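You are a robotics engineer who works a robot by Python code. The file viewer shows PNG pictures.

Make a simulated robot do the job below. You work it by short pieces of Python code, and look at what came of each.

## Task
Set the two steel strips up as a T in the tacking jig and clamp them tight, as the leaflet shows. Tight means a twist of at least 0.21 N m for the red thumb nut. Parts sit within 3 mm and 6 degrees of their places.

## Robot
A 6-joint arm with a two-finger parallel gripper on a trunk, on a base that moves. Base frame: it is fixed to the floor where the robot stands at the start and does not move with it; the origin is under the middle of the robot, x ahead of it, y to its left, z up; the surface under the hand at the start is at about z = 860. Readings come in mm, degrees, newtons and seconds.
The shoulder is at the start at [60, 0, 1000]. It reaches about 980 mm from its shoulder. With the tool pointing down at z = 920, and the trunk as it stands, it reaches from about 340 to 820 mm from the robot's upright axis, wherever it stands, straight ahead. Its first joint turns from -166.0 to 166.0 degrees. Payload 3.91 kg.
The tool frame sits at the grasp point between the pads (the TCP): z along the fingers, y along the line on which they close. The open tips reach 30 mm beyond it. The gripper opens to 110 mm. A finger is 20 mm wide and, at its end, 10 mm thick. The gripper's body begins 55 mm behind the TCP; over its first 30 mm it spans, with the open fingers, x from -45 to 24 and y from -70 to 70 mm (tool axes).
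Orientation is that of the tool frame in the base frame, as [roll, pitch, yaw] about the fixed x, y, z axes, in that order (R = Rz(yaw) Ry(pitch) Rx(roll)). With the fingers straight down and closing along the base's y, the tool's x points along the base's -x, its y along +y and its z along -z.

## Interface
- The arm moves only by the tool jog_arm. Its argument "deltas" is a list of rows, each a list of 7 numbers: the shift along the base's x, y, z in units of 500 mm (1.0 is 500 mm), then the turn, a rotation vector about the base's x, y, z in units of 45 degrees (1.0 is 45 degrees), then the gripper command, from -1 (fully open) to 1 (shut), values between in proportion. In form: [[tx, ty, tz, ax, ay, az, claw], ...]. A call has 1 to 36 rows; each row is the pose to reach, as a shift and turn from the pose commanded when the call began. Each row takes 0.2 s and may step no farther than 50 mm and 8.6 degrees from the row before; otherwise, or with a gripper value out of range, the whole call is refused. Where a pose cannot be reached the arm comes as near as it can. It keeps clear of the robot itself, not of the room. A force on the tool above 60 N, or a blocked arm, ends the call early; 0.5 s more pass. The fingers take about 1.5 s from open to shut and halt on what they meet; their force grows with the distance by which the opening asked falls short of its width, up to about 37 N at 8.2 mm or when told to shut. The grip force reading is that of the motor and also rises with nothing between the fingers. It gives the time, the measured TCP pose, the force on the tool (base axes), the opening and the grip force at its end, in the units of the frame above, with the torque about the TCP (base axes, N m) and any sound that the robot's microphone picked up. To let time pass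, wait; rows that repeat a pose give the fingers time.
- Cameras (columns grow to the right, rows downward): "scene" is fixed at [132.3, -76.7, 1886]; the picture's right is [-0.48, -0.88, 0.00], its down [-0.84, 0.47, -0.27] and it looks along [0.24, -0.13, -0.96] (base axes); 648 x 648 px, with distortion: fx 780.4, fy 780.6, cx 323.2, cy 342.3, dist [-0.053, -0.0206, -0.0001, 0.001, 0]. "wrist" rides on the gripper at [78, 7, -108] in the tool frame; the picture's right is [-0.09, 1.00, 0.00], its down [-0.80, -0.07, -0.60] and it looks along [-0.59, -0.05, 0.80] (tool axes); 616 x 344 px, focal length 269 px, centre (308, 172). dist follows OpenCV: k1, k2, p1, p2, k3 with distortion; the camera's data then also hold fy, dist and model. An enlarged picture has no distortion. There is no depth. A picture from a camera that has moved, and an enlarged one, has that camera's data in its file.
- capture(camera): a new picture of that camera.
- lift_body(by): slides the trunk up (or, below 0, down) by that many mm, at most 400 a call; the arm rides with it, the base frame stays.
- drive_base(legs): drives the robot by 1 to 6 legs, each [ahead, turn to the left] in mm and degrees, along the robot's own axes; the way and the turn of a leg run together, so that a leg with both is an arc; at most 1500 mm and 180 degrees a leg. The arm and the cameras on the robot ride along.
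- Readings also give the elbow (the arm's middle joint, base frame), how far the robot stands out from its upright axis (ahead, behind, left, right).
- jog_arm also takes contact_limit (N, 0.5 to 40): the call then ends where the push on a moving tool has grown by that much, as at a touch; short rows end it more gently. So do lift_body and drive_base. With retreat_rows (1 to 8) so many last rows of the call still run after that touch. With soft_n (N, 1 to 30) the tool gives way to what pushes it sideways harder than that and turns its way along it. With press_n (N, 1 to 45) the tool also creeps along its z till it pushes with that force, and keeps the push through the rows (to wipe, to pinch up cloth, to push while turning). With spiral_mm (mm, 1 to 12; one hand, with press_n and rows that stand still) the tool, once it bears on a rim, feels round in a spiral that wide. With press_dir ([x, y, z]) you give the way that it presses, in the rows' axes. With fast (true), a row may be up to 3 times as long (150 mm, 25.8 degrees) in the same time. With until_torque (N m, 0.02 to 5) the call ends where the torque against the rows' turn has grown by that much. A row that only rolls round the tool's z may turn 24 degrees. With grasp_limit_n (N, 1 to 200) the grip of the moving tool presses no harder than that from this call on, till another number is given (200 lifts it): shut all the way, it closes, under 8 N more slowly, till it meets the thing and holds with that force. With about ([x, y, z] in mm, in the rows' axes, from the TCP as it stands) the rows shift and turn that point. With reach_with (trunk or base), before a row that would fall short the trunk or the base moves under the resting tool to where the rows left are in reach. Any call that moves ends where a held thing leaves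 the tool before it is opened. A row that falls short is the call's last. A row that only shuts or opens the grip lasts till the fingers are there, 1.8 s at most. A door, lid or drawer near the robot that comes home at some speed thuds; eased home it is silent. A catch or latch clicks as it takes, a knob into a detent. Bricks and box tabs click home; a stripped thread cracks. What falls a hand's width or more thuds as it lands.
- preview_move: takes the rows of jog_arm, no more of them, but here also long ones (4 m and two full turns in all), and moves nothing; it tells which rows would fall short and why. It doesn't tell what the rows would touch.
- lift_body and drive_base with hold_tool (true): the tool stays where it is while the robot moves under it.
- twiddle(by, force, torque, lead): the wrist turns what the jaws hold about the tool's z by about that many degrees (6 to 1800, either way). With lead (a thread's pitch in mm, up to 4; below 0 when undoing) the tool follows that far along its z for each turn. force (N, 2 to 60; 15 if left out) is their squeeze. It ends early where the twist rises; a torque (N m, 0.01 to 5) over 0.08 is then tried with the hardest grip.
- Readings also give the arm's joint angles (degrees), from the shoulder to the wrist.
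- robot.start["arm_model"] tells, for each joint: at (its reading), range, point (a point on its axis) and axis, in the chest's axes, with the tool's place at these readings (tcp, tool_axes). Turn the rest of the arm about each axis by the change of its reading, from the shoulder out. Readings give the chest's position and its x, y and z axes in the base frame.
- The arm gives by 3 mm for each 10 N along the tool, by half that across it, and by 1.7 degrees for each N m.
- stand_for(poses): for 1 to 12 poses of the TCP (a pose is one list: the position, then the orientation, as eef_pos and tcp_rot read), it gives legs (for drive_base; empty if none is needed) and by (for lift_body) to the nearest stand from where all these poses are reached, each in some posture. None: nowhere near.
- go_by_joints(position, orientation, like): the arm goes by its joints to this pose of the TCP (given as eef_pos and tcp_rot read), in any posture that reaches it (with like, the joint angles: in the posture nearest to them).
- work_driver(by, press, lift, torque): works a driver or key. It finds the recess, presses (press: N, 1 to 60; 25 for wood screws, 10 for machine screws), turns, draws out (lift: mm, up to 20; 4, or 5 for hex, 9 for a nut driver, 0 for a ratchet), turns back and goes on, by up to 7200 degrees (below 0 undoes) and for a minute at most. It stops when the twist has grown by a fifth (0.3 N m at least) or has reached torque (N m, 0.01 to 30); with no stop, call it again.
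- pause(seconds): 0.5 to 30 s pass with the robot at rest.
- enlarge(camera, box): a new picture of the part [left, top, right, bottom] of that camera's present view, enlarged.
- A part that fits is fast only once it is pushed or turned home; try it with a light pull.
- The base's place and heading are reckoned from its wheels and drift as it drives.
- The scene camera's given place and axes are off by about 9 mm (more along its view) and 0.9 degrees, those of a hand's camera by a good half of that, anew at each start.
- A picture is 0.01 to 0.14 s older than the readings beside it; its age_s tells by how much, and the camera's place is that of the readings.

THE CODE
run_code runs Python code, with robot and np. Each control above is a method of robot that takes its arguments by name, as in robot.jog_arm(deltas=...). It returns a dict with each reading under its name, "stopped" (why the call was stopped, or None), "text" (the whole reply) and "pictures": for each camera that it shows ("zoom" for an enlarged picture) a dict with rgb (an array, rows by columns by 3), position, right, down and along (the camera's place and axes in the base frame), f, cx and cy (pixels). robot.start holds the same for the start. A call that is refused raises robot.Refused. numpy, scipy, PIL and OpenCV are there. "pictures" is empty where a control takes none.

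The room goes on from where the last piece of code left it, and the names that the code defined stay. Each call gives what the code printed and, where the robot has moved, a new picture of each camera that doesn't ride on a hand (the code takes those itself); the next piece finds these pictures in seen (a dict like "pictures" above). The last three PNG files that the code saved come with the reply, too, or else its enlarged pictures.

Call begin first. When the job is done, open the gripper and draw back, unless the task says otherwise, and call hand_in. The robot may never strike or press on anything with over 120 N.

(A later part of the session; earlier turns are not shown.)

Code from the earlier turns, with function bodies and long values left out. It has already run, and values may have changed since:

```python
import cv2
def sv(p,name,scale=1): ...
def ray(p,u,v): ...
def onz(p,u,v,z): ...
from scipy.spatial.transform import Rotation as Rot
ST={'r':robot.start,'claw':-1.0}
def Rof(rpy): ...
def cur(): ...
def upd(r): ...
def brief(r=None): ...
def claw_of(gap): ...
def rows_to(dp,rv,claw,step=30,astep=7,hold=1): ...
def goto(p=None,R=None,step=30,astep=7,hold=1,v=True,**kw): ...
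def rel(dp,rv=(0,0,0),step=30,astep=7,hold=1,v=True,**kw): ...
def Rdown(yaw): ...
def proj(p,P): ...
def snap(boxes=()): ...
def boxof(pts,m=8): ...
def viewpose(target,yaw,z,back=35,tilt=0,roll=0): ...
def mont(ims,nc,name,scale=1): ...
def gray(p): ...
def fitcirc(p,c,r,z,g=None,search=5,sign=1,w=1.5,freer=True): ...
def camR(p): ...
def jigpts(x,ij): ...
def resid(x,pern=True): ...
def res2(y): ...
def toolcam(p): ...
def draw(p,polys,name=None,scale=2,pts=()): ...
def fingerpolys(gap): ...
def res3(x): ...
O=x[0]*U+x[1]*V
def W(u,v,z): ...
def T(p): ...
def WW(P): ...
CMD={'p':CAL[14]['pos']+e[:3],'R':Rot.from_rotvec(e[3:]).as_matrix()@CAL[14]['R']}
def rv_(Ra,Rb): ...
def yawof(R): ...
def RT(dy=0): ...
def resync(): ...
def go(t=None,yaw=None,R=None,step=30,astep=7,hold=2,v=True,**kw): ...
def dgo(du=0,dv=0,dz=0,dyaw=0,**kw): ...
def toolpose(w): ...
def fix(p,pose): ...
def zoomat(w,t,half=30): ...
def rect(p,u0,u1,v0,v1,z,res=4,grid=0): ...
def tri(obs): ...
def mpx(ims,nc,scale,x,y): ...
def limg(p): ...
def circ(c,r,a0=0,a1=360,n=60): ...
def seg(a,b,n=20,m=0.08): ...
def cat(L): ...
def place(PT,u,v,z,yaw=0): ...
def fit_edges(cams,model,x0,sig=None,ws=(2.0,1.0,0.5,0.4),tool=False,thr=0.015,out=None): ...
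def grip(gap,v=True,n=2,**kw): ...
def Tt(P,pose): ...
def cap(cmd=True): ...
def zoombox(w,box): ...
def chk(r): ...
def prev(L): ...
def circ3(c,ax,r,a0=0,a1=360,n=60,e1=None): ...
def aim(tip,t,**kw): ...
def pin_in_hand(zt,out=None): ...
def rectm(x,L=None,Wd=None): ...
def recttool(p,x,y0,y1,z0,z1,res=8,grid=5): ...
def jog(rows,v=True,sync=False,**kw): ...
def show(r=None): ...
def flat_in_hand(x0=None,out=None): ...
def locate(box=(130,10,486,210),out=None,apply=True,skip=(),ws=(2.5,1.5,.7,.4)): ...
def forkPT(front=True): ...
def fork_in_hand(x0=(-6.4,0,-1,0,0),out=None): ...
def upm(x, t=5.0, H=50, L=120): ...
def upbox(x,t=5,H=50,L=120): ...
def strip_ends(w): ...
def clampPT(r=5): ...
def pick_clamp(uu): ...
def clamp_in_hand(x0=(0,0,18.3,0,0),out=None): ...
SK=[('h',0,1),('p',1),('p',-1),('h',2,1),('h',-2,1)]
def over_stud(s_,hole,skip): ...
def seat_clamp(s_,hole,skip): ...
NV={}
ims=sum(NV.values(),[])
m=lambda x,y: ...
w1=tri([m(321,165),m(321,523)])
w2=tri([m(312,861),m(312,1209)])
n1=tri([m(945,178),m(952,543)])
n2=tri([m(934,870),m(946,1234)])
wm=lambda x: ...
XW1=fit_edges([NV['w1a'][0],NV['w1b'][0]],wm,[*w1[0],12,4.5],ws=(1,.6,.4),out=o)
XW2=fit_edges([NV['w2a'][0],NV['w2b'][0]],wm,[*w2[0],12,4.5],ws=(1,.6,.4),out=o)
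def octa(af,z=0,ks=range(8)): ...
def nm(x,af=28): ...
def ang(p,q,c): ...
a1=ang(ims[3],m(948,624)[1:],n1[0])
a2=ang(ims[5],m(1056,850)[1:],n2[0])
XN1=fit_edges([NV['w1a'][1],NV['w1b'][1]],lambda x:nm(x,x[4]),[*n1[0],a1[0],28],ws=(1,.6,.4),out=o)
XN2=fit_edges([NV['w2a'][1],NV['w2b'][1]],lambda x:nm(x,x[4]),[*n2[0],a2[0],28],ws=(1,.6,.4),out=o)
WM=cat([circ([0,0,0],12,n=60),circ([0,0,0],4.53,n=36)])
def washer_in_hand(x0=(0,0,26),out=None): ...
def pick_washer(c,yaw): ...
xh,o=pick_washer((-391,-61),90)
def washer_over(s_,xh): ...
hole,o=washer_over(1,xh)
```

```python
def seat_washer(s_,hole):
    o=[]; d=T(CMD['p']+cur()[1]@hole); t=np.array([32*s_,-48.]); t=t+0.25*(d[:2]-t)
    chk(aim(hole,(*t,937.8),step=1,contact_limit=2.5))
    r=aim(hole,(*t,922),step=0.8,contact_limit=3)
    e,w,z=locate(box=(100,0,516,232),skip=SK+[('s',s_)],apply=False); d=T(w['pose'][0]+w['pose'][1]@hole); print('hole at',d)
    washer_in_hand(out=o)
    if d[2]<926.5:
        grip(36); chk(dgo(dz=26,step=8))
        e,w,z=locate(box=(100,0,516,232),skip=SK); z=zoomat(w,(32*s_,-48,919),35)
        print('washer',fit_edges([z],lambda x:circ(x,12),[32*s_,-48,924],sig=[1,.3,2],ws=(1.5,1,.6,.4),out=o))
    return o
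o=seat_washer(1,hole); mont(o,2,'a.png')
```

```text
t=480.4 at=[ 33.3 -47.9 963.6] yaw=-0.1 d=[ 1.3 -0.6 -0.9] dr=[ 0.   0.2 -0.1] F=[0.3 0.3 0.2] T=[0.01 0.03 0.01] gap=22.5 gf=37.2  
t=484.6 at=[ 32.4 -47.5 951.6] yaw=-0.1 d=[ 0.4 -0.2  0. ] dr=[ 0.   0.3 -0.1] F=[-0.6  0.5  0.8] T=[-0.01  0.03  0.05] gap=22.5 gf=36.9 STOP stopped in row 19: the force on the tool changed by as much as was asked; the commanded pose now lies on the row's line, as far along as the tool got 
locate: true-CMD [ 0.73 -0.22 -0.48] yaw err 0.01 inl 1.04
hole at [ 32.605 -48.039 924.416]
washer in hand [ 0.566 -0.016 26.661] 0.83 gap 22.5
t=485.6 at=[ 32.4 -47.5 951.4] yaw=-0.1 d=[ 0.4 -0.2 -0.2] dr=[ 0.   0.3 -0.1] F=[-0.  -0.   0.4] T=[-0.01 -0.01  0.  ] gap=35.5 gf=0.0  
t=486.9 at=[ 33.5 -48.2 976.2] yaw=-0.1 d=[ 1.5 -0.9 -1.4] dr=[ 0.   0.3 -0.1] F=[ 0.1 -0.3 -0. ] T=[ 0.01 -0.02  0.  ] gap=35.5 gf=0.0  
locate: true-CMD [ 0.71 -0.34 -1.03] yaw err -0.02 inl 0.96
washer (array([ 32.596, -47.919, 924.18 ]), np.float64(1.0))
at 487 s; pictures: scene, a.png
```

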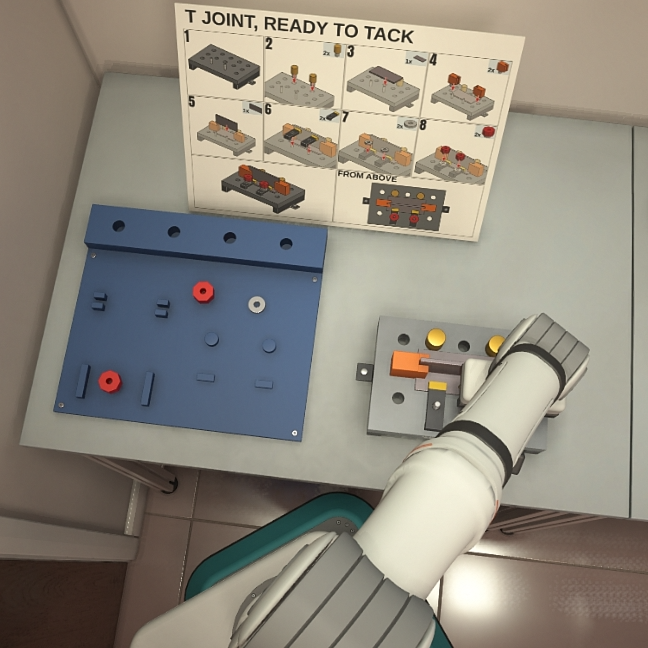

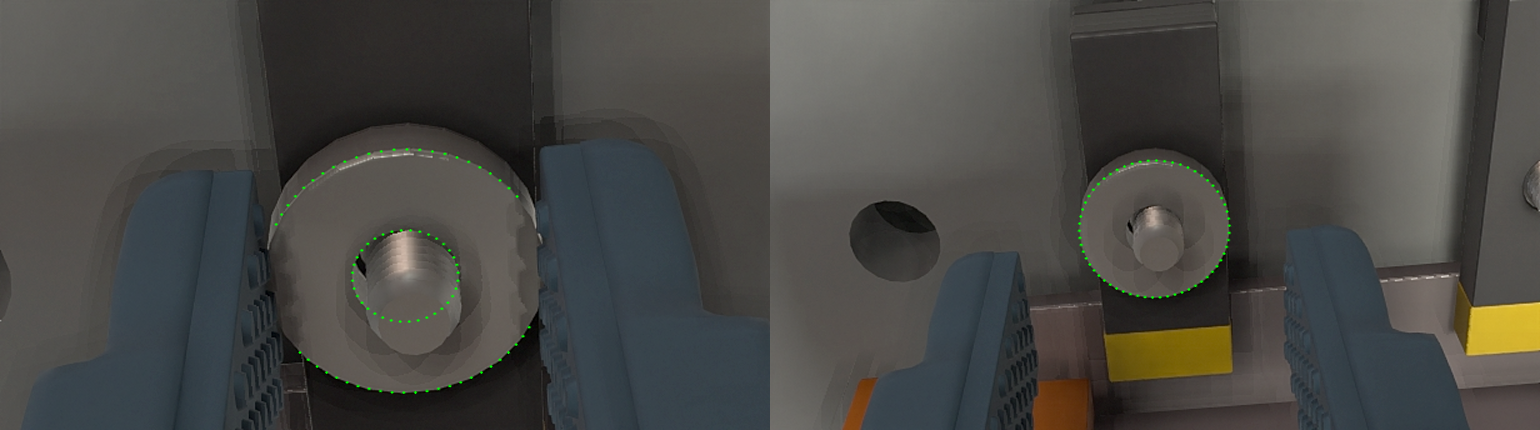

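```python
chk(go((-200,-55,978),0))
xh,o=pick_washer((-286.3,77.1),0)
chk(go((-200,-55,970),0,step=12))
hole,o2=washer_over(-1,xh); mont([o[0],o[2]]+o2,2,'a.png')
```

```text
t=489.1 at=[-199.8  -55.6  979.2] yaw=-0.1 d=[ 0.2 -0.6  1.2] dr=[ 0.   0.2 -0.1] F=[-1.1  0.1 -0.3] T=[ 0.02 -0.01  0.03] gap=35.5 gf=0.1  
t=489.5 at=[-199.9  -55.6  979. ] yaw=-0.1 d=[ 0.1 -0.6  1. ] dr=[ 0.   0.3 -0.1] F=[-0.  -0.1 -0.4] T=[-0.03 -0.02 -0.01] gap=35.5 gf=0.1  
t=491.2 at=[-285.9   77.3  955.2] yaw=-0.1 d=[0.4 0.2 0.2] dr=[ 0.   0.2 -0.1] F=[-0.6  0.2 -0. ] T=[ 0.01 -0.02 -0.01] gap=35.5 gf=0.1  
t=492.7 at=[-286.1   76.   911.3] yaw=-0.1 d=[ 0.2 -1.1 -0.7] dr=[ 0.   0.3 -0.1] F=[ 0.2  0.4 -0.2] T=[-0.   -0.01 -0.02] gap=35.5 gf=0.1  
[-285.07    77.29   870.107] 1.03
t=494.1 at=[-285.    77.7  899. ] yaw=-0.1 d=[0.1 0.4 0. ] dr=[ 0.   0.3 -0.1] F=[ 0.2 -0.2 -0.2] T=[-0.01  0.01 -0.01] gap=35.5 gf=0.1  
t=496.5 at=[-285.1   77.   895.1] yaw=-0.1 d=[-0.  -0.3  0. ] dr=[ 0.   0.2 -0.1] F=[0.1 0.1 0.6] T=[-0.01 -0.01 -0.02] gap=35.5 gf=0.0 STOP stopped in row 9: the force on the tool changed by as much as was asked; the commanded pose now lies on the row's line, as far along as the tool got 
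t=497.1 at=[-285.    76.7  896.9] yaw=-0.1 d=[ 0.1 -0.6  1.3] dr=[ 0.   0.2 -0.1] F=[-0.3 -0.3 -0.1] T=[-0.02 -0.02  0.02] gap=35.5 gf=0.2  
t=498.1 at=[-285.1   76.8  896.7] yaw=-0.1 d=[-0.1 -0.4  1.1] dr=[ 0.   0.2 -0.1] F=[ 0.2  0.  -0. ] T=[-0.    0.02 -0.03] gap=22.7 gf=36.8  
washer in hand [ 0.348 -0.016 26.478] 1.02 gap 22.7
t=499.2 at=[-285.3   77.3  901.4] yaw=-0.1 d=[-0.3  0.  -0.2] dr=[ 0.   0.3 -0.1] F=[ 0.2 -0.2 -0.5] T=[0.02 0.01 0.04] gap=22.7 gf=37.3  
t=500.7 at=[-284.    77.9  946.9] yaw=-0.1 d=[1.  0.6 0.3] dr=[ 0.   0.2 -0.1] F=[-0.3  0.4  0.5] T=[ 0.01 -0.02  0.01] gap=22.7 gf=37.5  
washer in hand [ 0.269 -0.024 26.6  ] 1.01 gap 22.7
t=504.0 at=[-199.9  -54.5  970.5] yaw=-0.1 d=[0.1 0.5 0.5] dr=[ 0.   0.3 -0.1] F=[-0.2 -0.3 -0.2] T=[ 0.01 -0.01  0.01] gap=22.7 gf=37.3  
t=507.6 at=[-32.1 -54.9 972.8] yaw=-0.1 d=[-0.1  0.1  0.8] dr=[ 0.   0.2 -0.1] F=[-0.1 -0.2 -0.2] T=[ 0.06 -0.01  0.01] gap=22.7 gf=37.1  
washer in hand [-0.098 -0.033 27.128] 0.9 gap 22.7
[ 0.159 -0.033 26.7  ]
t=508.9 at=[-31.5 -48.6 970.6] yaw=-0.1 d=[ 0.5 -0.8  1.9] dr=[ 0.   0.3 -0.1] F=[-0.1 -0.   0.2] T=[-0.04  0.02  0.  ] gap=22.7 gf=36.7  
locate: true-CMD [ 0.03 -0.43  1.97] yaw err 0.06 inl 0.93
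hole at [-32.016 -48.426 943.971]
t=510.5 at=[-31.7 -48.7 963.5] yaw=-0.1 d=[ 0.2 -0.8 -1.7] dr=[ 0.   0.3 -0.1] F=[ 0.2 -0.2 -0.2] T=[-0.03  0.    0.03] gap=22.7 gf=36.8  
locate: true-CMD [-0.02 -0.25 -1.47] yaw err -0.02 inl 0.96
hole at [-32.011 -48.249 937.034]
washer in hand [-0.119 -0.008 27.122] 0.94 gap 22.7
at 511 s; pictures: scene, a.png
```

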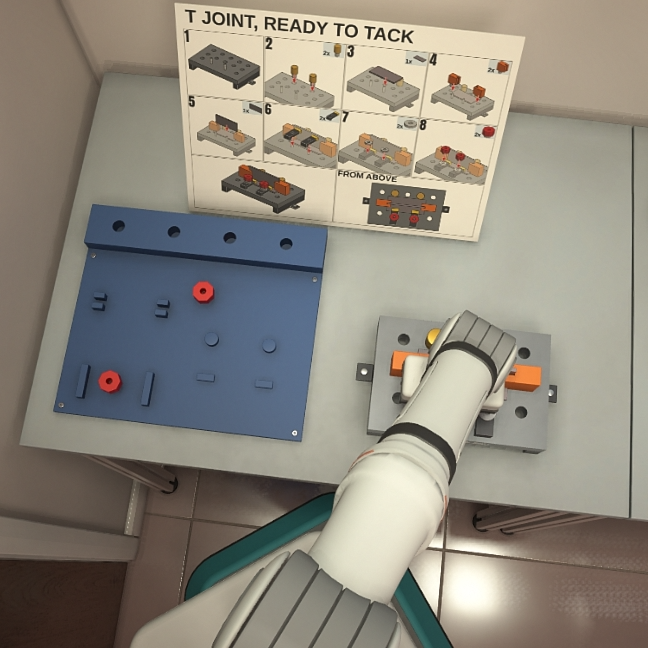

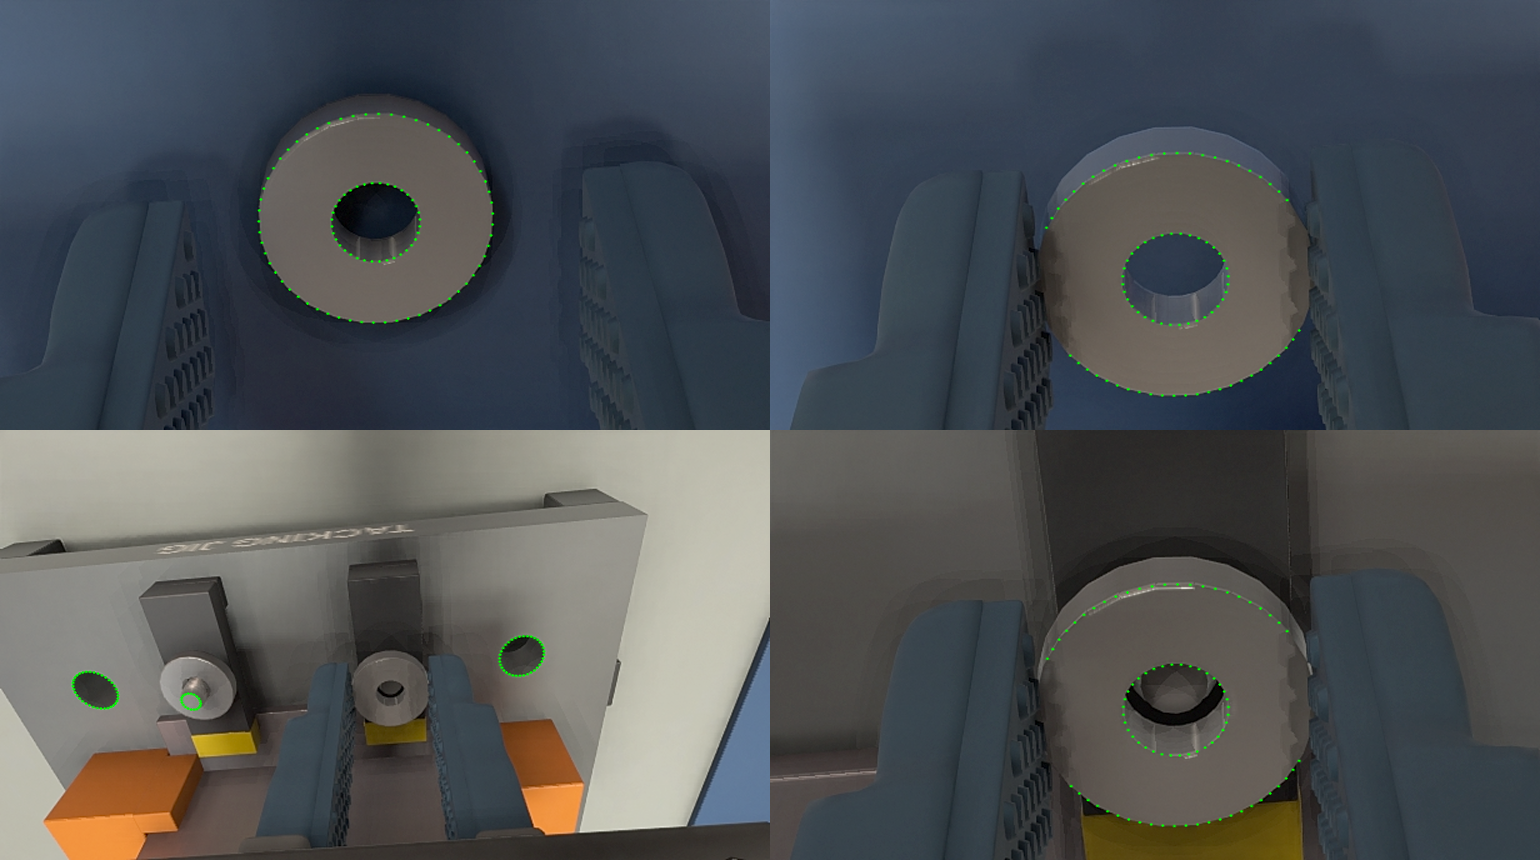

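```python
o=[]; s_=-1
r=aim(hole,(-32,-48.1,922),step=0.8,contact_limit=3)
e,w,z=locate(box=(100,0,516,232),skip=SK+[('s',s_)],apply=False); d=T(w['pose'][0]+w['pose'][1]@hole); print('hole at',d)
washer_in_hand(out=o)
if d[2]<926.5:
    grip(36); chk(dgo(dz=26,step=8))
    e,w,z=locate(box=(100,0,516,232),skip=SK); z=zoomat(w,(32*s_,-48,919),35)
    print('washer',fit_edges([z],lambda x:circ(x,12),[32*s_,-48,924],sig=[1,.3,2],ws=(1.5,1,.6,.4),out=o))
    print(ST['r']['text'])
mont(o,2,'a.png')
```

```text
t=515.1 at=[-31.7 -47.1 950.7] yaw=-0.1 d=[0.2 0.9 0. ] dr=[ 0.   0.2 -0.1] F=[ 0.6 -0.2  1.5] T=[-0.02 -0.    0.01] gap=22.7 gf=36.4 STOP stopped in row 20: the force on the tool changed by as much as was asked; the commanded pose now lies on the row's line, as far along as the tool got 
locate: true-CMD [0.07 1.04 0.09] yaw err -0.01 inl 0.95
hole at [-31.91  -47.08  924.084]
washer in hand [ 0.533 -0.007 26.143] 0.83 gap 22.7
t=515.8 at=[-31.8 -47.1 950.5] yaw=-0.1 d=[ 0.1  0.8 -0.2] dr=[ 0.   0.2 -0.1] F=[ 0.1 -0.3  0.4] T=[ 0.01 -0.01  0.02] gap=35.9 gf=0.0  
t=517.1 at=[-32.  -47.  977.3] yaw=-0.1 d=[-0.1  0.9  0.6] dr=[ 0.   0.2 -0.1] F=[-0.3 -0.4  0.1] T=[ 0.03 -0.03  0.  ] gap=35.9 gf=0.0  
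locate: true-CMD [-0.07  0.84  0.51] yaw err -0.01 inl 0.85
washer (array([-32.189, -52.27 , 932.705]), np.float64(0.5))
clock: 517.1
eef_pos: [226.3, -296.6, 977.3]
tcp_rot: [179.8, 0.0, 144.2]
contact_force: [0.1, 1.2, 0.1]
mean force: [-0.14, 0.42, 0.13]
ft_torque: [-0.04, -0.01, 0.0]
finger_gap: 35.9
finger_force: 0.0
joint angles: [60.9, 0.2, 0.0, 131.5, 0.3, 48.4, -25.3]
elbow: [78.5, -33.5, 1400.5]
joints allow a turn about the tool's z of: [190.0, -140.0]
trunk travel left (down, up): [-425.0, 185.0]
robot x, y, heading: [-1.8, -2.0, -0.1]
stands out: [281.0, 260.0, 263.0, 357.0]
chest position: [-0.2, -0.2, 1000.0]
chest axes: [[1.0, 0.0, 0.0], [0.0, 1.0, 0.0001], [0.0, -0.0001, 1.0]]
at 517 s; pictures: scene, a.png
```

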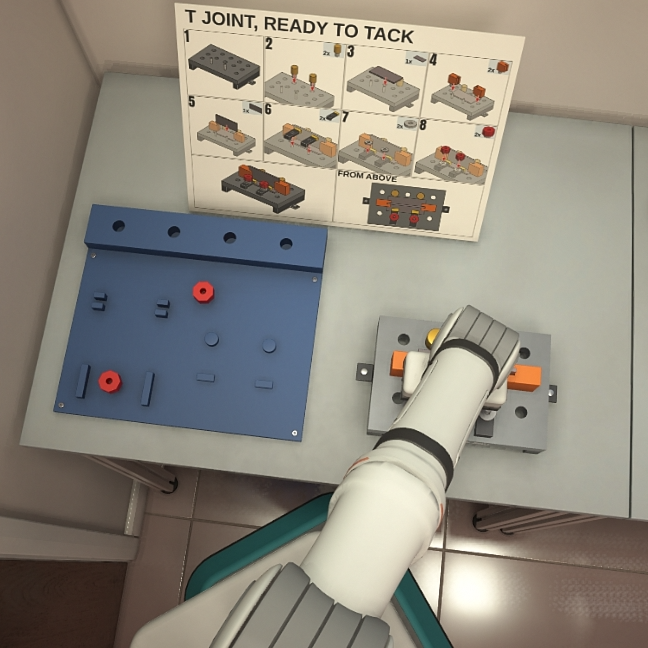

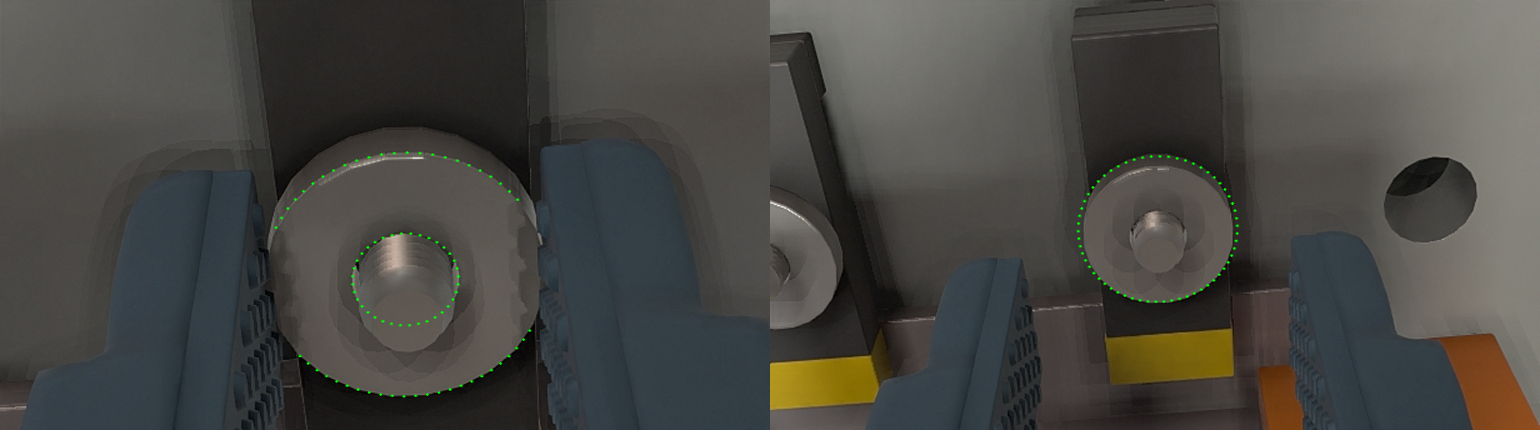

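```python
NM=cat([octa(27.7),circ([0,0,0],4.2,n=24)])
def nut_in_hand(x0=(0,0,15.5,0),out=None):
    w=cap(); z=zoombox(w,[235,95,381,177])
    P=cat([octa(27.7,0,[0,2,3,4,6,7]),circ([0,0,0],4.2,n=24),octa(28,14,[0,6,7])])
    x,inl=fit_edges([z],lambda x:place(P,*x),x0,sig=[2,1,.3,2],tool=True,ws=(1.2,.8,.5,.3),out=out); print('nut in hand',x,inl,'gap',ST['r']['finger_gap']); return x
def approach_nut(c,yaw):
    o=[]; grip(42)
    chk(go((*c,960),yaw)); chk(go((*c,925),yaw,step=12,hold=3))
    w=cap(); z=zoomat(w,(*c,885),24)
    x,inl=fit_edges([z],lambda x:place(NM,*x),[*c,887.1,yaw],sig=[3,3,0.1,3],ws=(2,1,.6,.4),out=o); print(x,inl)
    chk(go((x[0],x[1],902.5),x[3],step=4,contact_limit=3))
    xh=nut_in_hand(out=o)
    return xh,o
chk(go((-200,-55,978),0))
xh,o=approach_nut((-360.7,82.1),8); mont(o,2,'a.png')
```

```text
t=518.8 at=[-199.1  -55.3  976.8] yaw=-0.1 d=[ 0.9 -0.3 -1.2] dr=[ 0.   0.1 -0.1] F=[-0.7  0.1 -0.5] T=[-0.04 -0.    0.01] gap=35.9 gf=0.0  
t=519.6 at=[-199.3  -55.2  976.6] yaw=-0.1 d=[ 0.7 -0.2 -1.4] dr=[ 0.   0.2 -0.1] F=[-0.1  0.   0.2] T=[0.   0.   0.03] gap=41.5 gf=0.0  
t=521.7 at=[-359.6   81.9  960.5] yaw=8.0 d=[ 1.1 -0.2  0.5] dr=[0.2 0.1 0. ] F=[-0.5 -0.  -0. ] T=[0.   0.01 0.03] gap=41.5 gf=0.0  
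t=523.0 at=[-359.8   82.6  925.5] yaw=8.0 d=[0.9 0.5 0.5] dr=[0.2 0.1 0. ] F=[-0.  -0.3 -0. ] T=[ 0.03 -0.02  0.  ] gap=41.5 gf=0.1  
[-359.849   81.252  888.161    8.03 ] 0.98
t=524.8 at=[-359.8   81.7  903. ] yaw=8.0 d=[0.  0.5 0.5] dr=[0.2 0.1 0. ] F=[ 0.4  0.1 -0.1] T=[0.02 0.02 0.01] gap=41.5 gf=0.0  
nut in hand [-0.278 -0.07  14.493  0.084] 1.01 gap 41.5
at 525 s; pictures: scene, a.png
```

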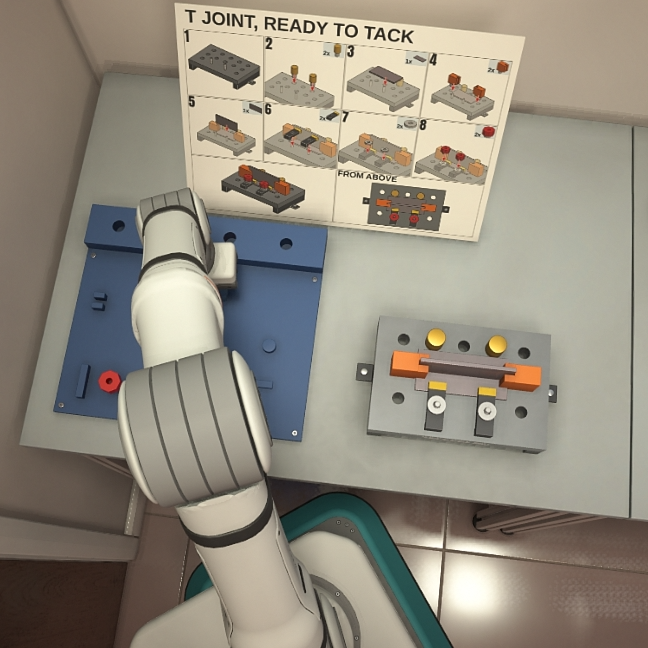

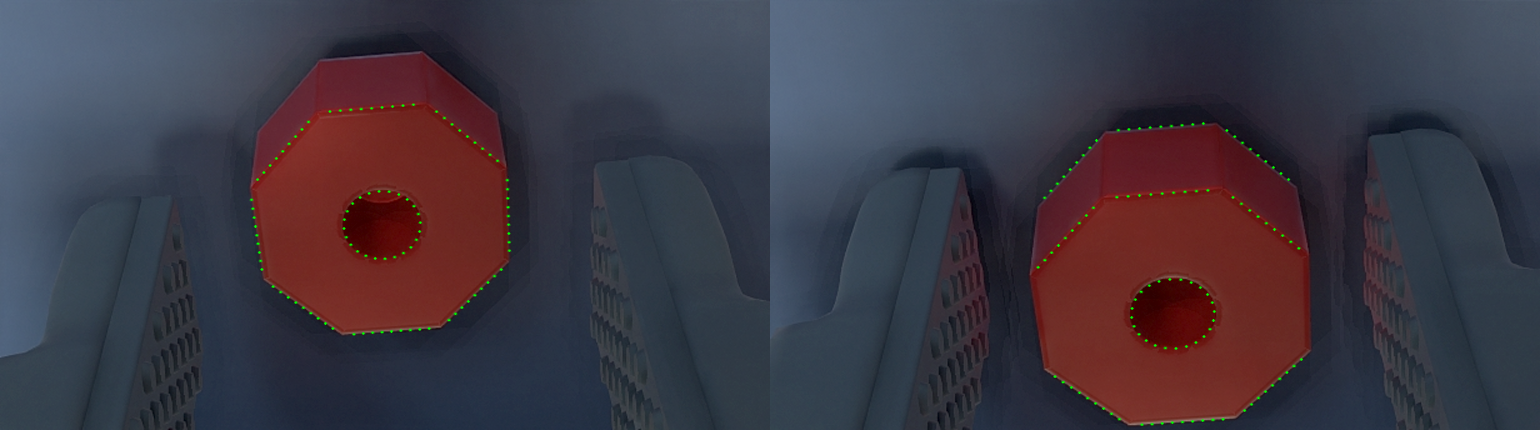

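```python
def nut_sil(x0=(-0.8,0,15.5,0),out=None):
    w=cap(); z=zoombox(w,[228,92,388,182])
    P=cat([octa(28,0.2,[1,2,3,4,5]),octa(28,13.8,[0,6,7])])
    x,inl=fit_edges([z],lambda x:place(P,*x),x0,sig=[2,1,1,2],tool=True,ws=(.8,.5,.3),out=out); print('nut outline',x,inl,'gap',ST['r']['finger_gap']); return x
o=[]; a_=nut_sil(out=o); p_a=cur()[0]
chk(dgo(dyaw=90,hold=3)); b_=nut_sil(out=o)
chk(dgo(dyaw=-90,hold=3)); a_=nut_sil()
chk(dgo(dyaw=-90,hold=3)); c_=nut_sil(out=o)
chk(dgo(dyaw=90,hold=3)); a_=nut_sil()
mont(o,2,'a.png')
```

```text
nut outline [-0.282 -0.069 14.535  0.098] 1.06 gap 41.5
t=528.1 at=[-359.7   82.1  902.8] yaw=98.0 d=[0.1 0.8 0.3] dr=[-0.4  0.1  0. ] F=[ 0. -0.  0.] T=[-0.03  0.    0.01] gap=41.5 gf=0.1  
nut outline [-0.389 -0.424 15.548  0.383] 0.92 gap 41.5
t=531.4 at=[-360.3   81.7  903.4] yaw=7.8 d=[-0.5  0.5  0.9] dr=[ 0.1  0.2 -0.2] F=[0.2 0.1 0.2] T=[-0.04 -0.   -0.02] gap=41.5 gf=0.1  
nut outline [-0.485 -0.514 15.255  0.024] 1.06 gap 41.5
t=534.7 at=[-359.1   81.   901.2] yaw=-82.2 d=[ 0.8 -0.2 -1.3] dr=[ 0.4 -0.  -0.2] F=[-0.3 -0.2 -0.4] T=[-0.01 -0.02  0.01] gap=41.5 gf=0.1  
nut outline [-0.609  0.965 15.333 -0.295] 1.06 gap 41.5
t=538.0 at=[-359.9   82.3  902.4] yaw=7.7 d=[-0.   1.  -0.1] dr=[ 0.1  0.1 -0.3] F=[0.3 0.  0.2] T=[-0.01 -0.01  0.04] gap=41.5 gf=0.2  
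nut outline [ 0.106 -0.092 14.98  -0.113] 1.06 gap 41.5
at 538 s; pictures: scene, a.png
```

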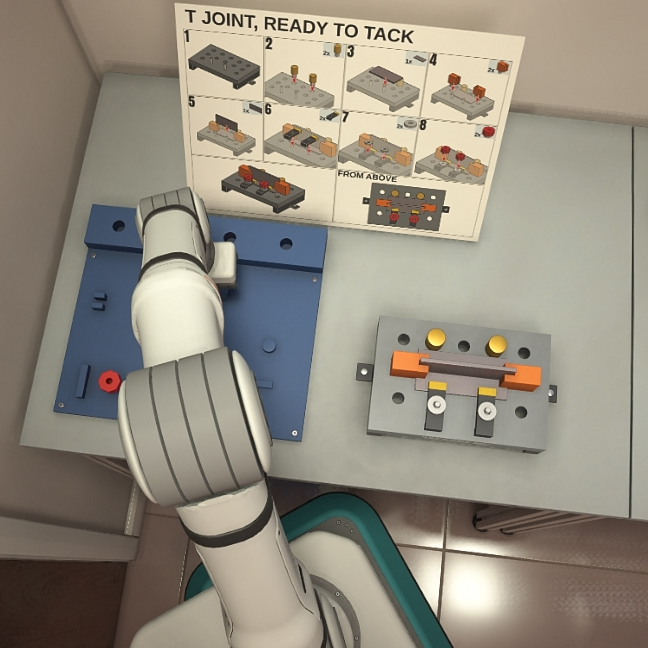

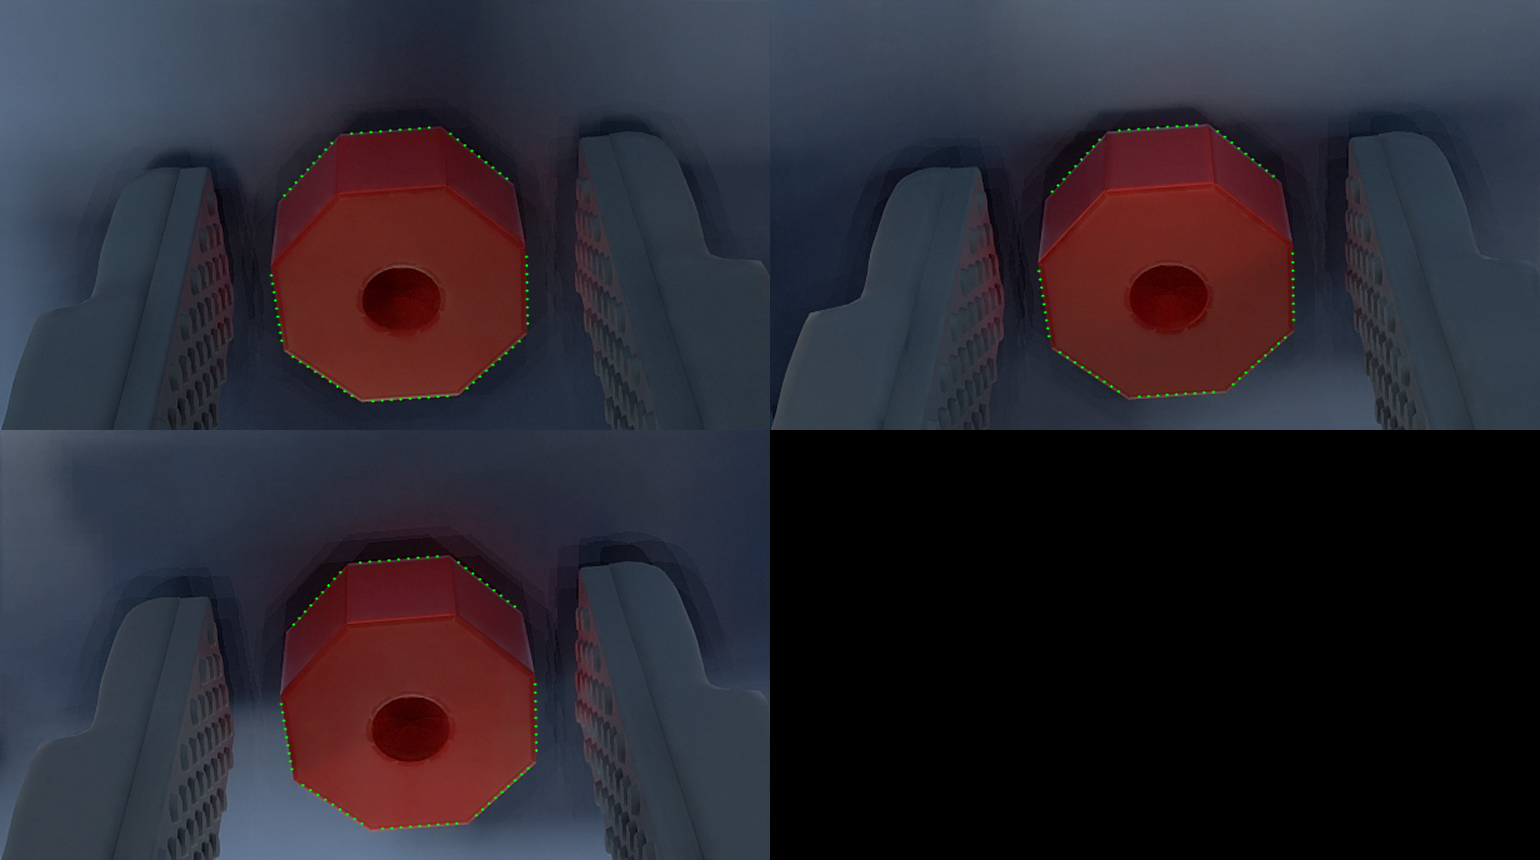

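```python
grip(0); o=[]; xh=nut_sil()
chk(dgo(dz=6,step=2)); chk(dgo(dz=55,step=10)); xh=nut_sil(xh)
chk(go((-200,-55,980),0,step=12)); chk(go((32,-52,980),0,step=12)); xh=nut_sil(xh,out=o)
bot=np.array([xh[0],xh[1],xh[2]+22])
chk(aim(bot,(32,-48,932+6),step=3,hold=3))
e,w,z=locate(box=(100,0,516,232),skip=SK+[('s',1)]); print('nut bottom at',T(CMD['p']+w['pose'][1]@bot))
chk(aim(bot,(32,-48,932+2.5),step=1.5,hold=3,contact_limit=3))
e,w,z=locate(box=(100,0,516,232),skip=SK+[('s',1)],out=o); print('nut bottom at',T(CMD['p']+w['pose'][1]@bot), T(O+w['pose'][1][:,2]))
mont(o,2,'a.png')
```

```text
t=539.0 at=[-358.7   81.1  901.8] yaw=7.7 d=[ 1.2 -0.2 -0.7] dr=[ 0.1  0.1 -0.3] F=[-0.1  0.2  0.4] T=[ 0.03 -0.    0.01] gap=26.9 gf=36.7  
nut outline [-0.314 -0.048 14.588 -0.16 ] 0.9 gap 26.9
t=540.1 at=[-360.9   82.   907.5] yaw=7.7 d=[-1.1  0.8 -1. ] dr=[ 0.1  0.1 -0.3] F=[-0.2 -0.2 -0.3] T=[ 0.    0.   -0.04] gap=26.9 gf=36.8  
t=541.8 at=[-359.6   81.2  963.7] yaw=7.7 d=[ 0.3 -0.1  0.2] dr=[ 0.1  0.1 -0.3] F=[-0.3 -0.5 -0.2] T=[-0.   -0.01 -0.03] gap=26.9 gf=36.7  
nut outline [-0.896 -0.083 15.822 -0.078] 0.82 gap 26.9
t=545.9 at=[-198.9  -54.6  977.8] yaw=0.0 d=[ 1.1  0.4 -2.2] dr=[-0.   0.2  0. ] F=[ 0.3 -0.2 -0.4] T=[0.   0.   0.02] gap=26.9 gf=36.6  
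t=550.4 at=[ 33.4 -51.7 980.3] yaw=0.1 d=[1.4 0.3 0.3] dr=[0.1 0.3 0.1] F=[0.5 0.1 0.1] T=[0.   0.01 0.02] gap=26.9 gf=37.3  
nut outline [-1.749 -0.1   16.882 -0.212] 0.85 gap 26.9
t=551.5 at=[ 32.5 -49.  975.2] yaw=0.1 d=[ 0.3  0.9 -1.7] dr=[0.1 0.3 0.1] F=[-0.2  0.2 -0.5] T=[-0.   -0.03  0.  ] gap=26.9 gf=36.6  
locate: true-CMD [ 0.54  0.45 -0.83] yaw err -0.03 inl 1.01
nut bottom at [ 32.545 -47.592 937.165]
t=552.7 at=[ 32.5 -49.7 973.9] yaw=0.1 d=[0.4 0.1 0.5] dr=[0.1 0.3 0.1] F=[-0.4 -0.3 -0.3] T=[-0.01 -0.01  0.  ] gap=26.9 gf=36.2  
locate: true-CMD [-0.36 -0.69  0.16] yaw err -0.04 inl 0.99
nut bottom at [ 31.679 -48.745 934.659] [-0.004  0.    -1.   ]
at 553 s; pictures: scene, a.png
```

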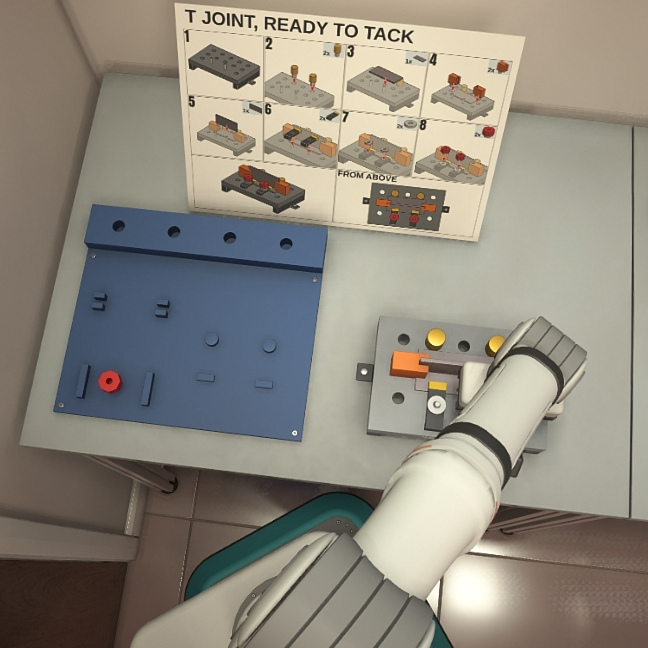

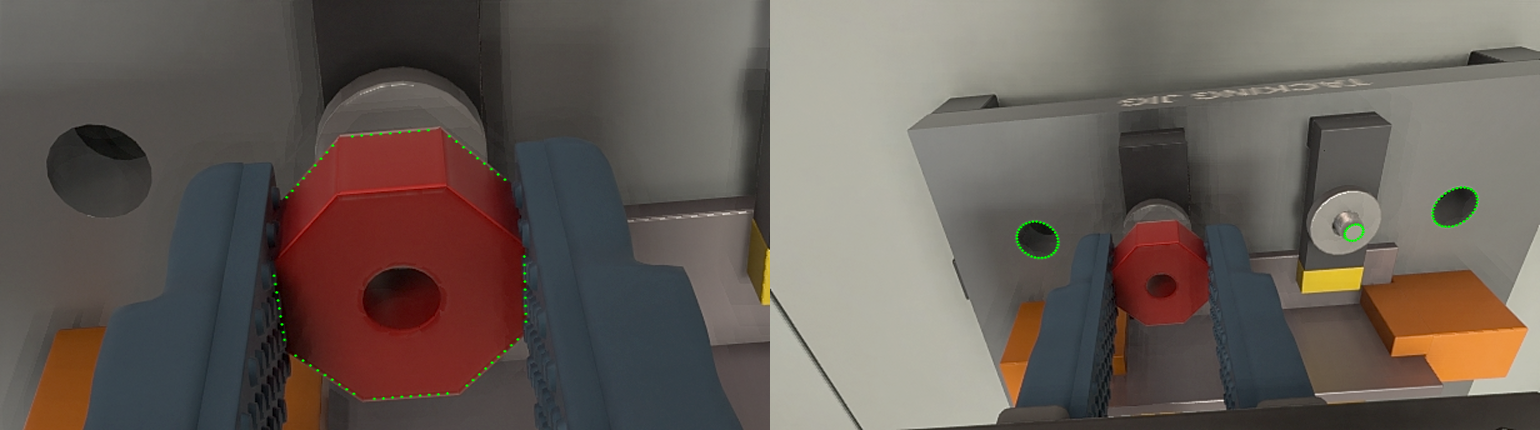

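```python
def nut_x(zt=15.0,out=None):
    w=cap(); z=zoombox(w,[228,92,388,182])
    P=cat([octa(28,0.2,[2,3,4]),octa(28,13.8,[0,6,7])])
    x,inl=fit_edges([z],lambda x:place(P,x[0],x[1],zt,x[2]),[-0.5,0,0],sig=[2,1,2],tool=True,ws=(1.5,.8,.5,.3),out=out); print('nut',x,inl,'gap',ST['r']['finger_gap']); return np.array([x[0],x[1],zt+22])
def trim(pt,tgt,skip,tol=0.3,n=5):
    for k in range(n):
        e,w,z=locate(box=(100,0,516,232),skip=skip); d=T(CMD['p']+w['pose'][1]@pt); print('  point at',d)
        er=np.array(tgt)-d
        if np.hypot(*er[:2])<tol or k==n-1: break
        chk(dgo(*(er*(1 if np.hypot(*er[:2])>1 else 0.7)),step=1.5,hold=3,v=False))
    return d
bot=nut_x()
trim(bot,(32,-48,934),SK+[('s',1)])
r=dgo(dz=-7,step=0.4,contact_limit=3)
o=[]; e,w,z=locate(box=(100,0,516,232),skip=SK+[('s',1)],apply=False); print('nut bottom at',T(w['pose'][0]+w['pose'][1]@bot)); nut_x(out=o)
mont(o,2,'a.png')
```

```text
nut [-0.669  0.052  1.258] 0.65 gap 26.9
locate: true-CMD [-0.    0.   -0.01] yaw err -0.04 inl 0.99
  point at [ 31.536 -49.821 936.529]
locate: true-CMD [ 0.28  0.67 -0.37] yaw err 0.04 inl 0.98
  point at [ 32.245 -47.288 933.628]
locate: true-CMD [ 0.26 -0.64  0.65] yaw err -0.05 inl 0.99
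  point at [ 32.362 -48.419 934.537]
locate: true-CMD [0.18 0.87 0.06] yaw err 0.0 inl 0.98
  point at [ 32.274 -47.283 934.217]
locate: true-CMD [-0.23 -0.07 -0.2 ] yaw err -0.06 inl 0.99
  point at [ 31.88  -47.872 933.862]
t=560.3 at=[ 32.9 -48.4 964.8] yaw=0.1 d=[0.8 0.2 0. ] dr=[0.2 0.3 0.1] F=[ 0.5 -0.3  0.3] T=[ 0.07 -0.01  0.  ] gap=26.9 gf=36.4 STOP stopped in row 15: the force on the tool changed by as much as was asked; the commanded pose now lies on the row's line, as far along as the tool got 
locate: true-CMD [0.08 0.08 0.75] yaw err -0.02 inl 1.0
nut bottom at [ 31.967 -47.732 928.555]
nut [-0.674  0.052  0.629] 0.69 gap 26.9
at 560 s; pictures: scene, a.png
```

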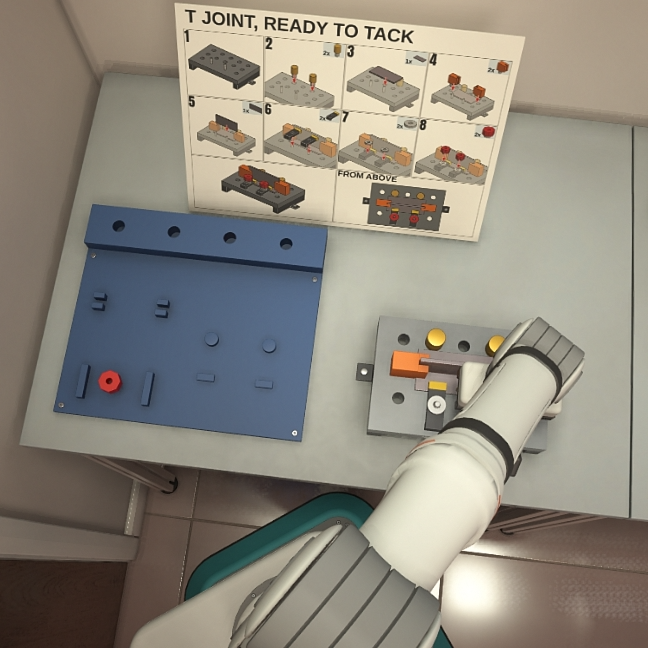

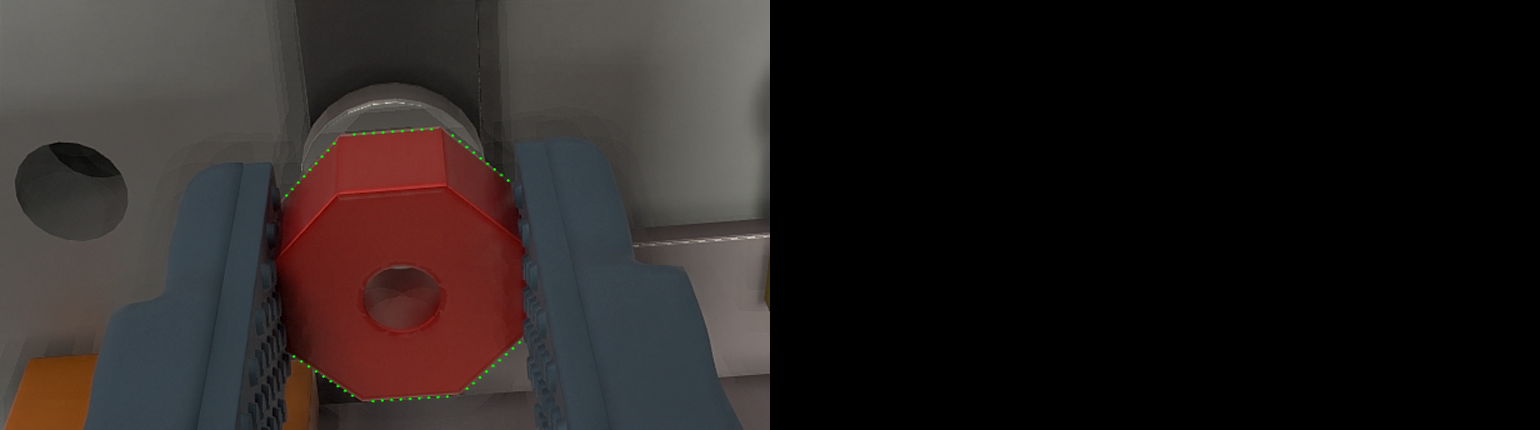

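```python
def spin(deg,press=None,ab=None,rate=8,**kw):
    n=int(np.ceil(abs(deg)/rate)); assert n<=34
    rows=[[0,0,0,0,0,float(deg*k/n/45),ST['claw']] for k in range(1,n+1)]; rows+=[rows[-1]]*2
    if press: kw['press_n']=press
    if ab is not None: kw['about']=[float(t) for t in cur()[1]@np.array([ab[0],ab[1],0])]
    return jog(rows,sync=True,**kw)
r=spin(120,press=4,ab=bot)
r=spin(-120,press=5,ab=bot,until_torque=0.12)
o=[]; e,w,z=locate(box=(100,0,516,232),skip=SK+[('s',1)]); print('nut bottom at',T(w['pose'][0]+w['pose'][1]@bot)); nut_x(out=o)
mont(o,2,'a.png')
```

```text
t=564.0 at=[ 32.9 -47.7 962.5] yaw=119.7 d=[0. 0. 0.] dr=[0. 0. 0.] F=[0.  0.3 3.2] T=[ 0.   -0.02 -0.24] gap=28.9 gf=36.9  
t=567.8 at=[ 32.9 -47.9 962. ] yaw=0.2 d=[0. 0. 0.] dr=[0. 0. 0.] F=[2.3 2.9 4.3] T=[-0.07  0.06  0.05] gap=28.9 gf=36.9  
locate: true-CMD [-0.95 -0.15  0.16] yaw err -0.02 inl 0.99
nut bottom at [ 31.88  -47.197 925.167]
nut [-2.211 -0.09  -6.442] 0.46 gap 28.9
at 568 s; pictures: scene, a.png
```

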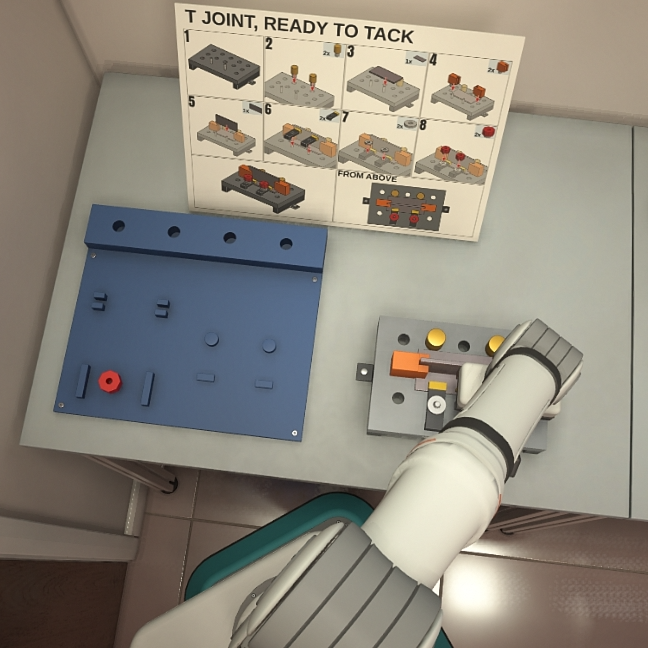

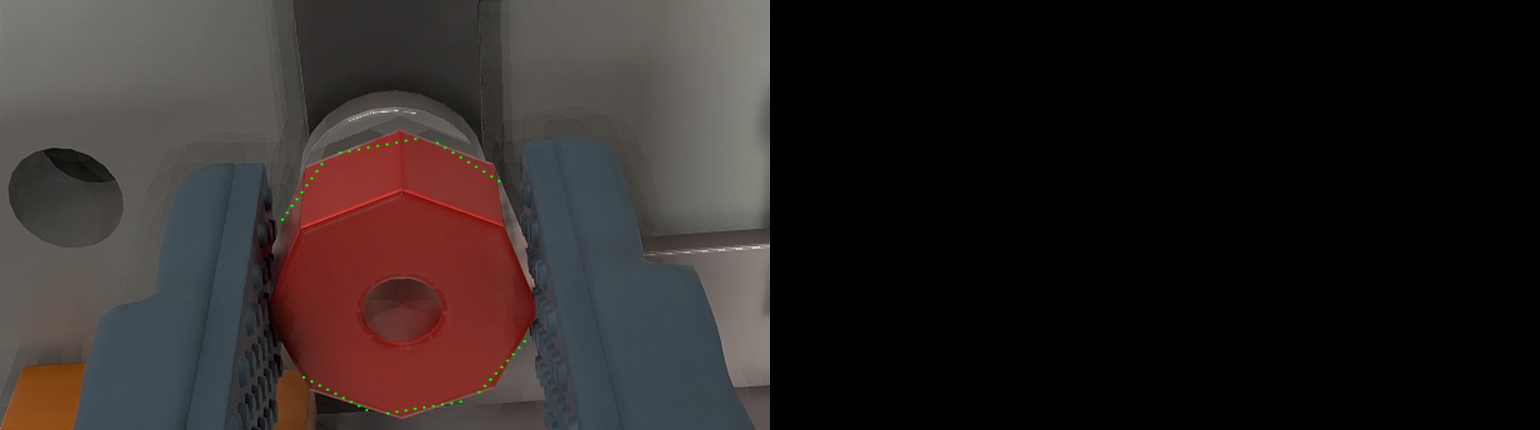

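```python
grip(40)
def nut_on_stud(s_,out=None,z0=949):
    e,w,z=locate(box=(100,0,516,232),skip=SK+[('s',s_)]+([('s',-s_)] if NUTS[-s_] else [])); z=zoomat(w,(32*s_,-48,945),22)
    best=None
    P=cat([octa(28,-0.2,range(8)),circ([0,0,0],4.2,n=24)])
    for ya in np.arange(-20,25,7.5):
        oo=[]; x,inl=fit_edges([z],lambda x:place(P,32*s_+x[0],-48+x[1],x[2],x[3]),[0,0,z0,ya],sig=[.3,.01,5,10],ws=(2.5,1.2,.6,.4),out=oo)
        if best is None or inl>best[1]: best=(x,inl,oo)
    print('nut on stud',best[0],best[1],'bottom',best[0][2]-22); 
    if out is not None: out+=best[2]
    return best[0]
NUTS={1:True,-1:False}
o=[]; xn=nut_on_stud(1,o)
chk(dgo(dz=25,step=8)); 
chk(go((32,-75,985),R=RT(0)@Rot.from_euler('y',-25,degrees=True).as_matrix(),astep=5,hold=3))
w=cap(); z=zoomat(w,(32,-48,935),25); o.append(cv2.resize(z['rgb'],None,fx=1.25,fy=1.25))
z=zoomat(w,(-32,-48,930),10); o.append(cv2.resize(z['rgb'],None,fx=1.25,fy=1.25))
mont(o,2,'a.png')
```

```text
t=568.9 at=[ 33.3 -47.7 961.6] yaw=0.3 d=[ 1.3  0.3 -0.6] dr=[-0.  -0.   0.1] F=[-0.1  0.3  0.2] T=[ 0.03  0.01 -0.02] gap=39.6 gf=0.0  
locate: true-CMD [ 0.02 -0.01 -0.22] yaw err 0.07 inl 0.98
nut on stud [  0.036   0.004 950.375 -25.204] 0.74 bottom 928.3748315409833
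t=570.3 at=[ 31.6 -49.6 985.4] yaw=0.0 d=[-0.4 -1.6 -1.5] dr=[-0.1 -0.  -0.2] F=[-0.1 -0.1  0.2] T=[-0.02 -0.    0.  ] gap=39.6 gf=0.1  
t=572.0 at=[ 32.  -76.8 984.5] yaw=-0.4 d=[ 0.  -1.8 -0.5] dr=[-0.3  0.2 -0.3] F=[-0.2  0.2 -0.2] T=[0.04 0.   0.  ] gap=39.6 gf=0.0
at 572 s; pictures: scene, a.png
```

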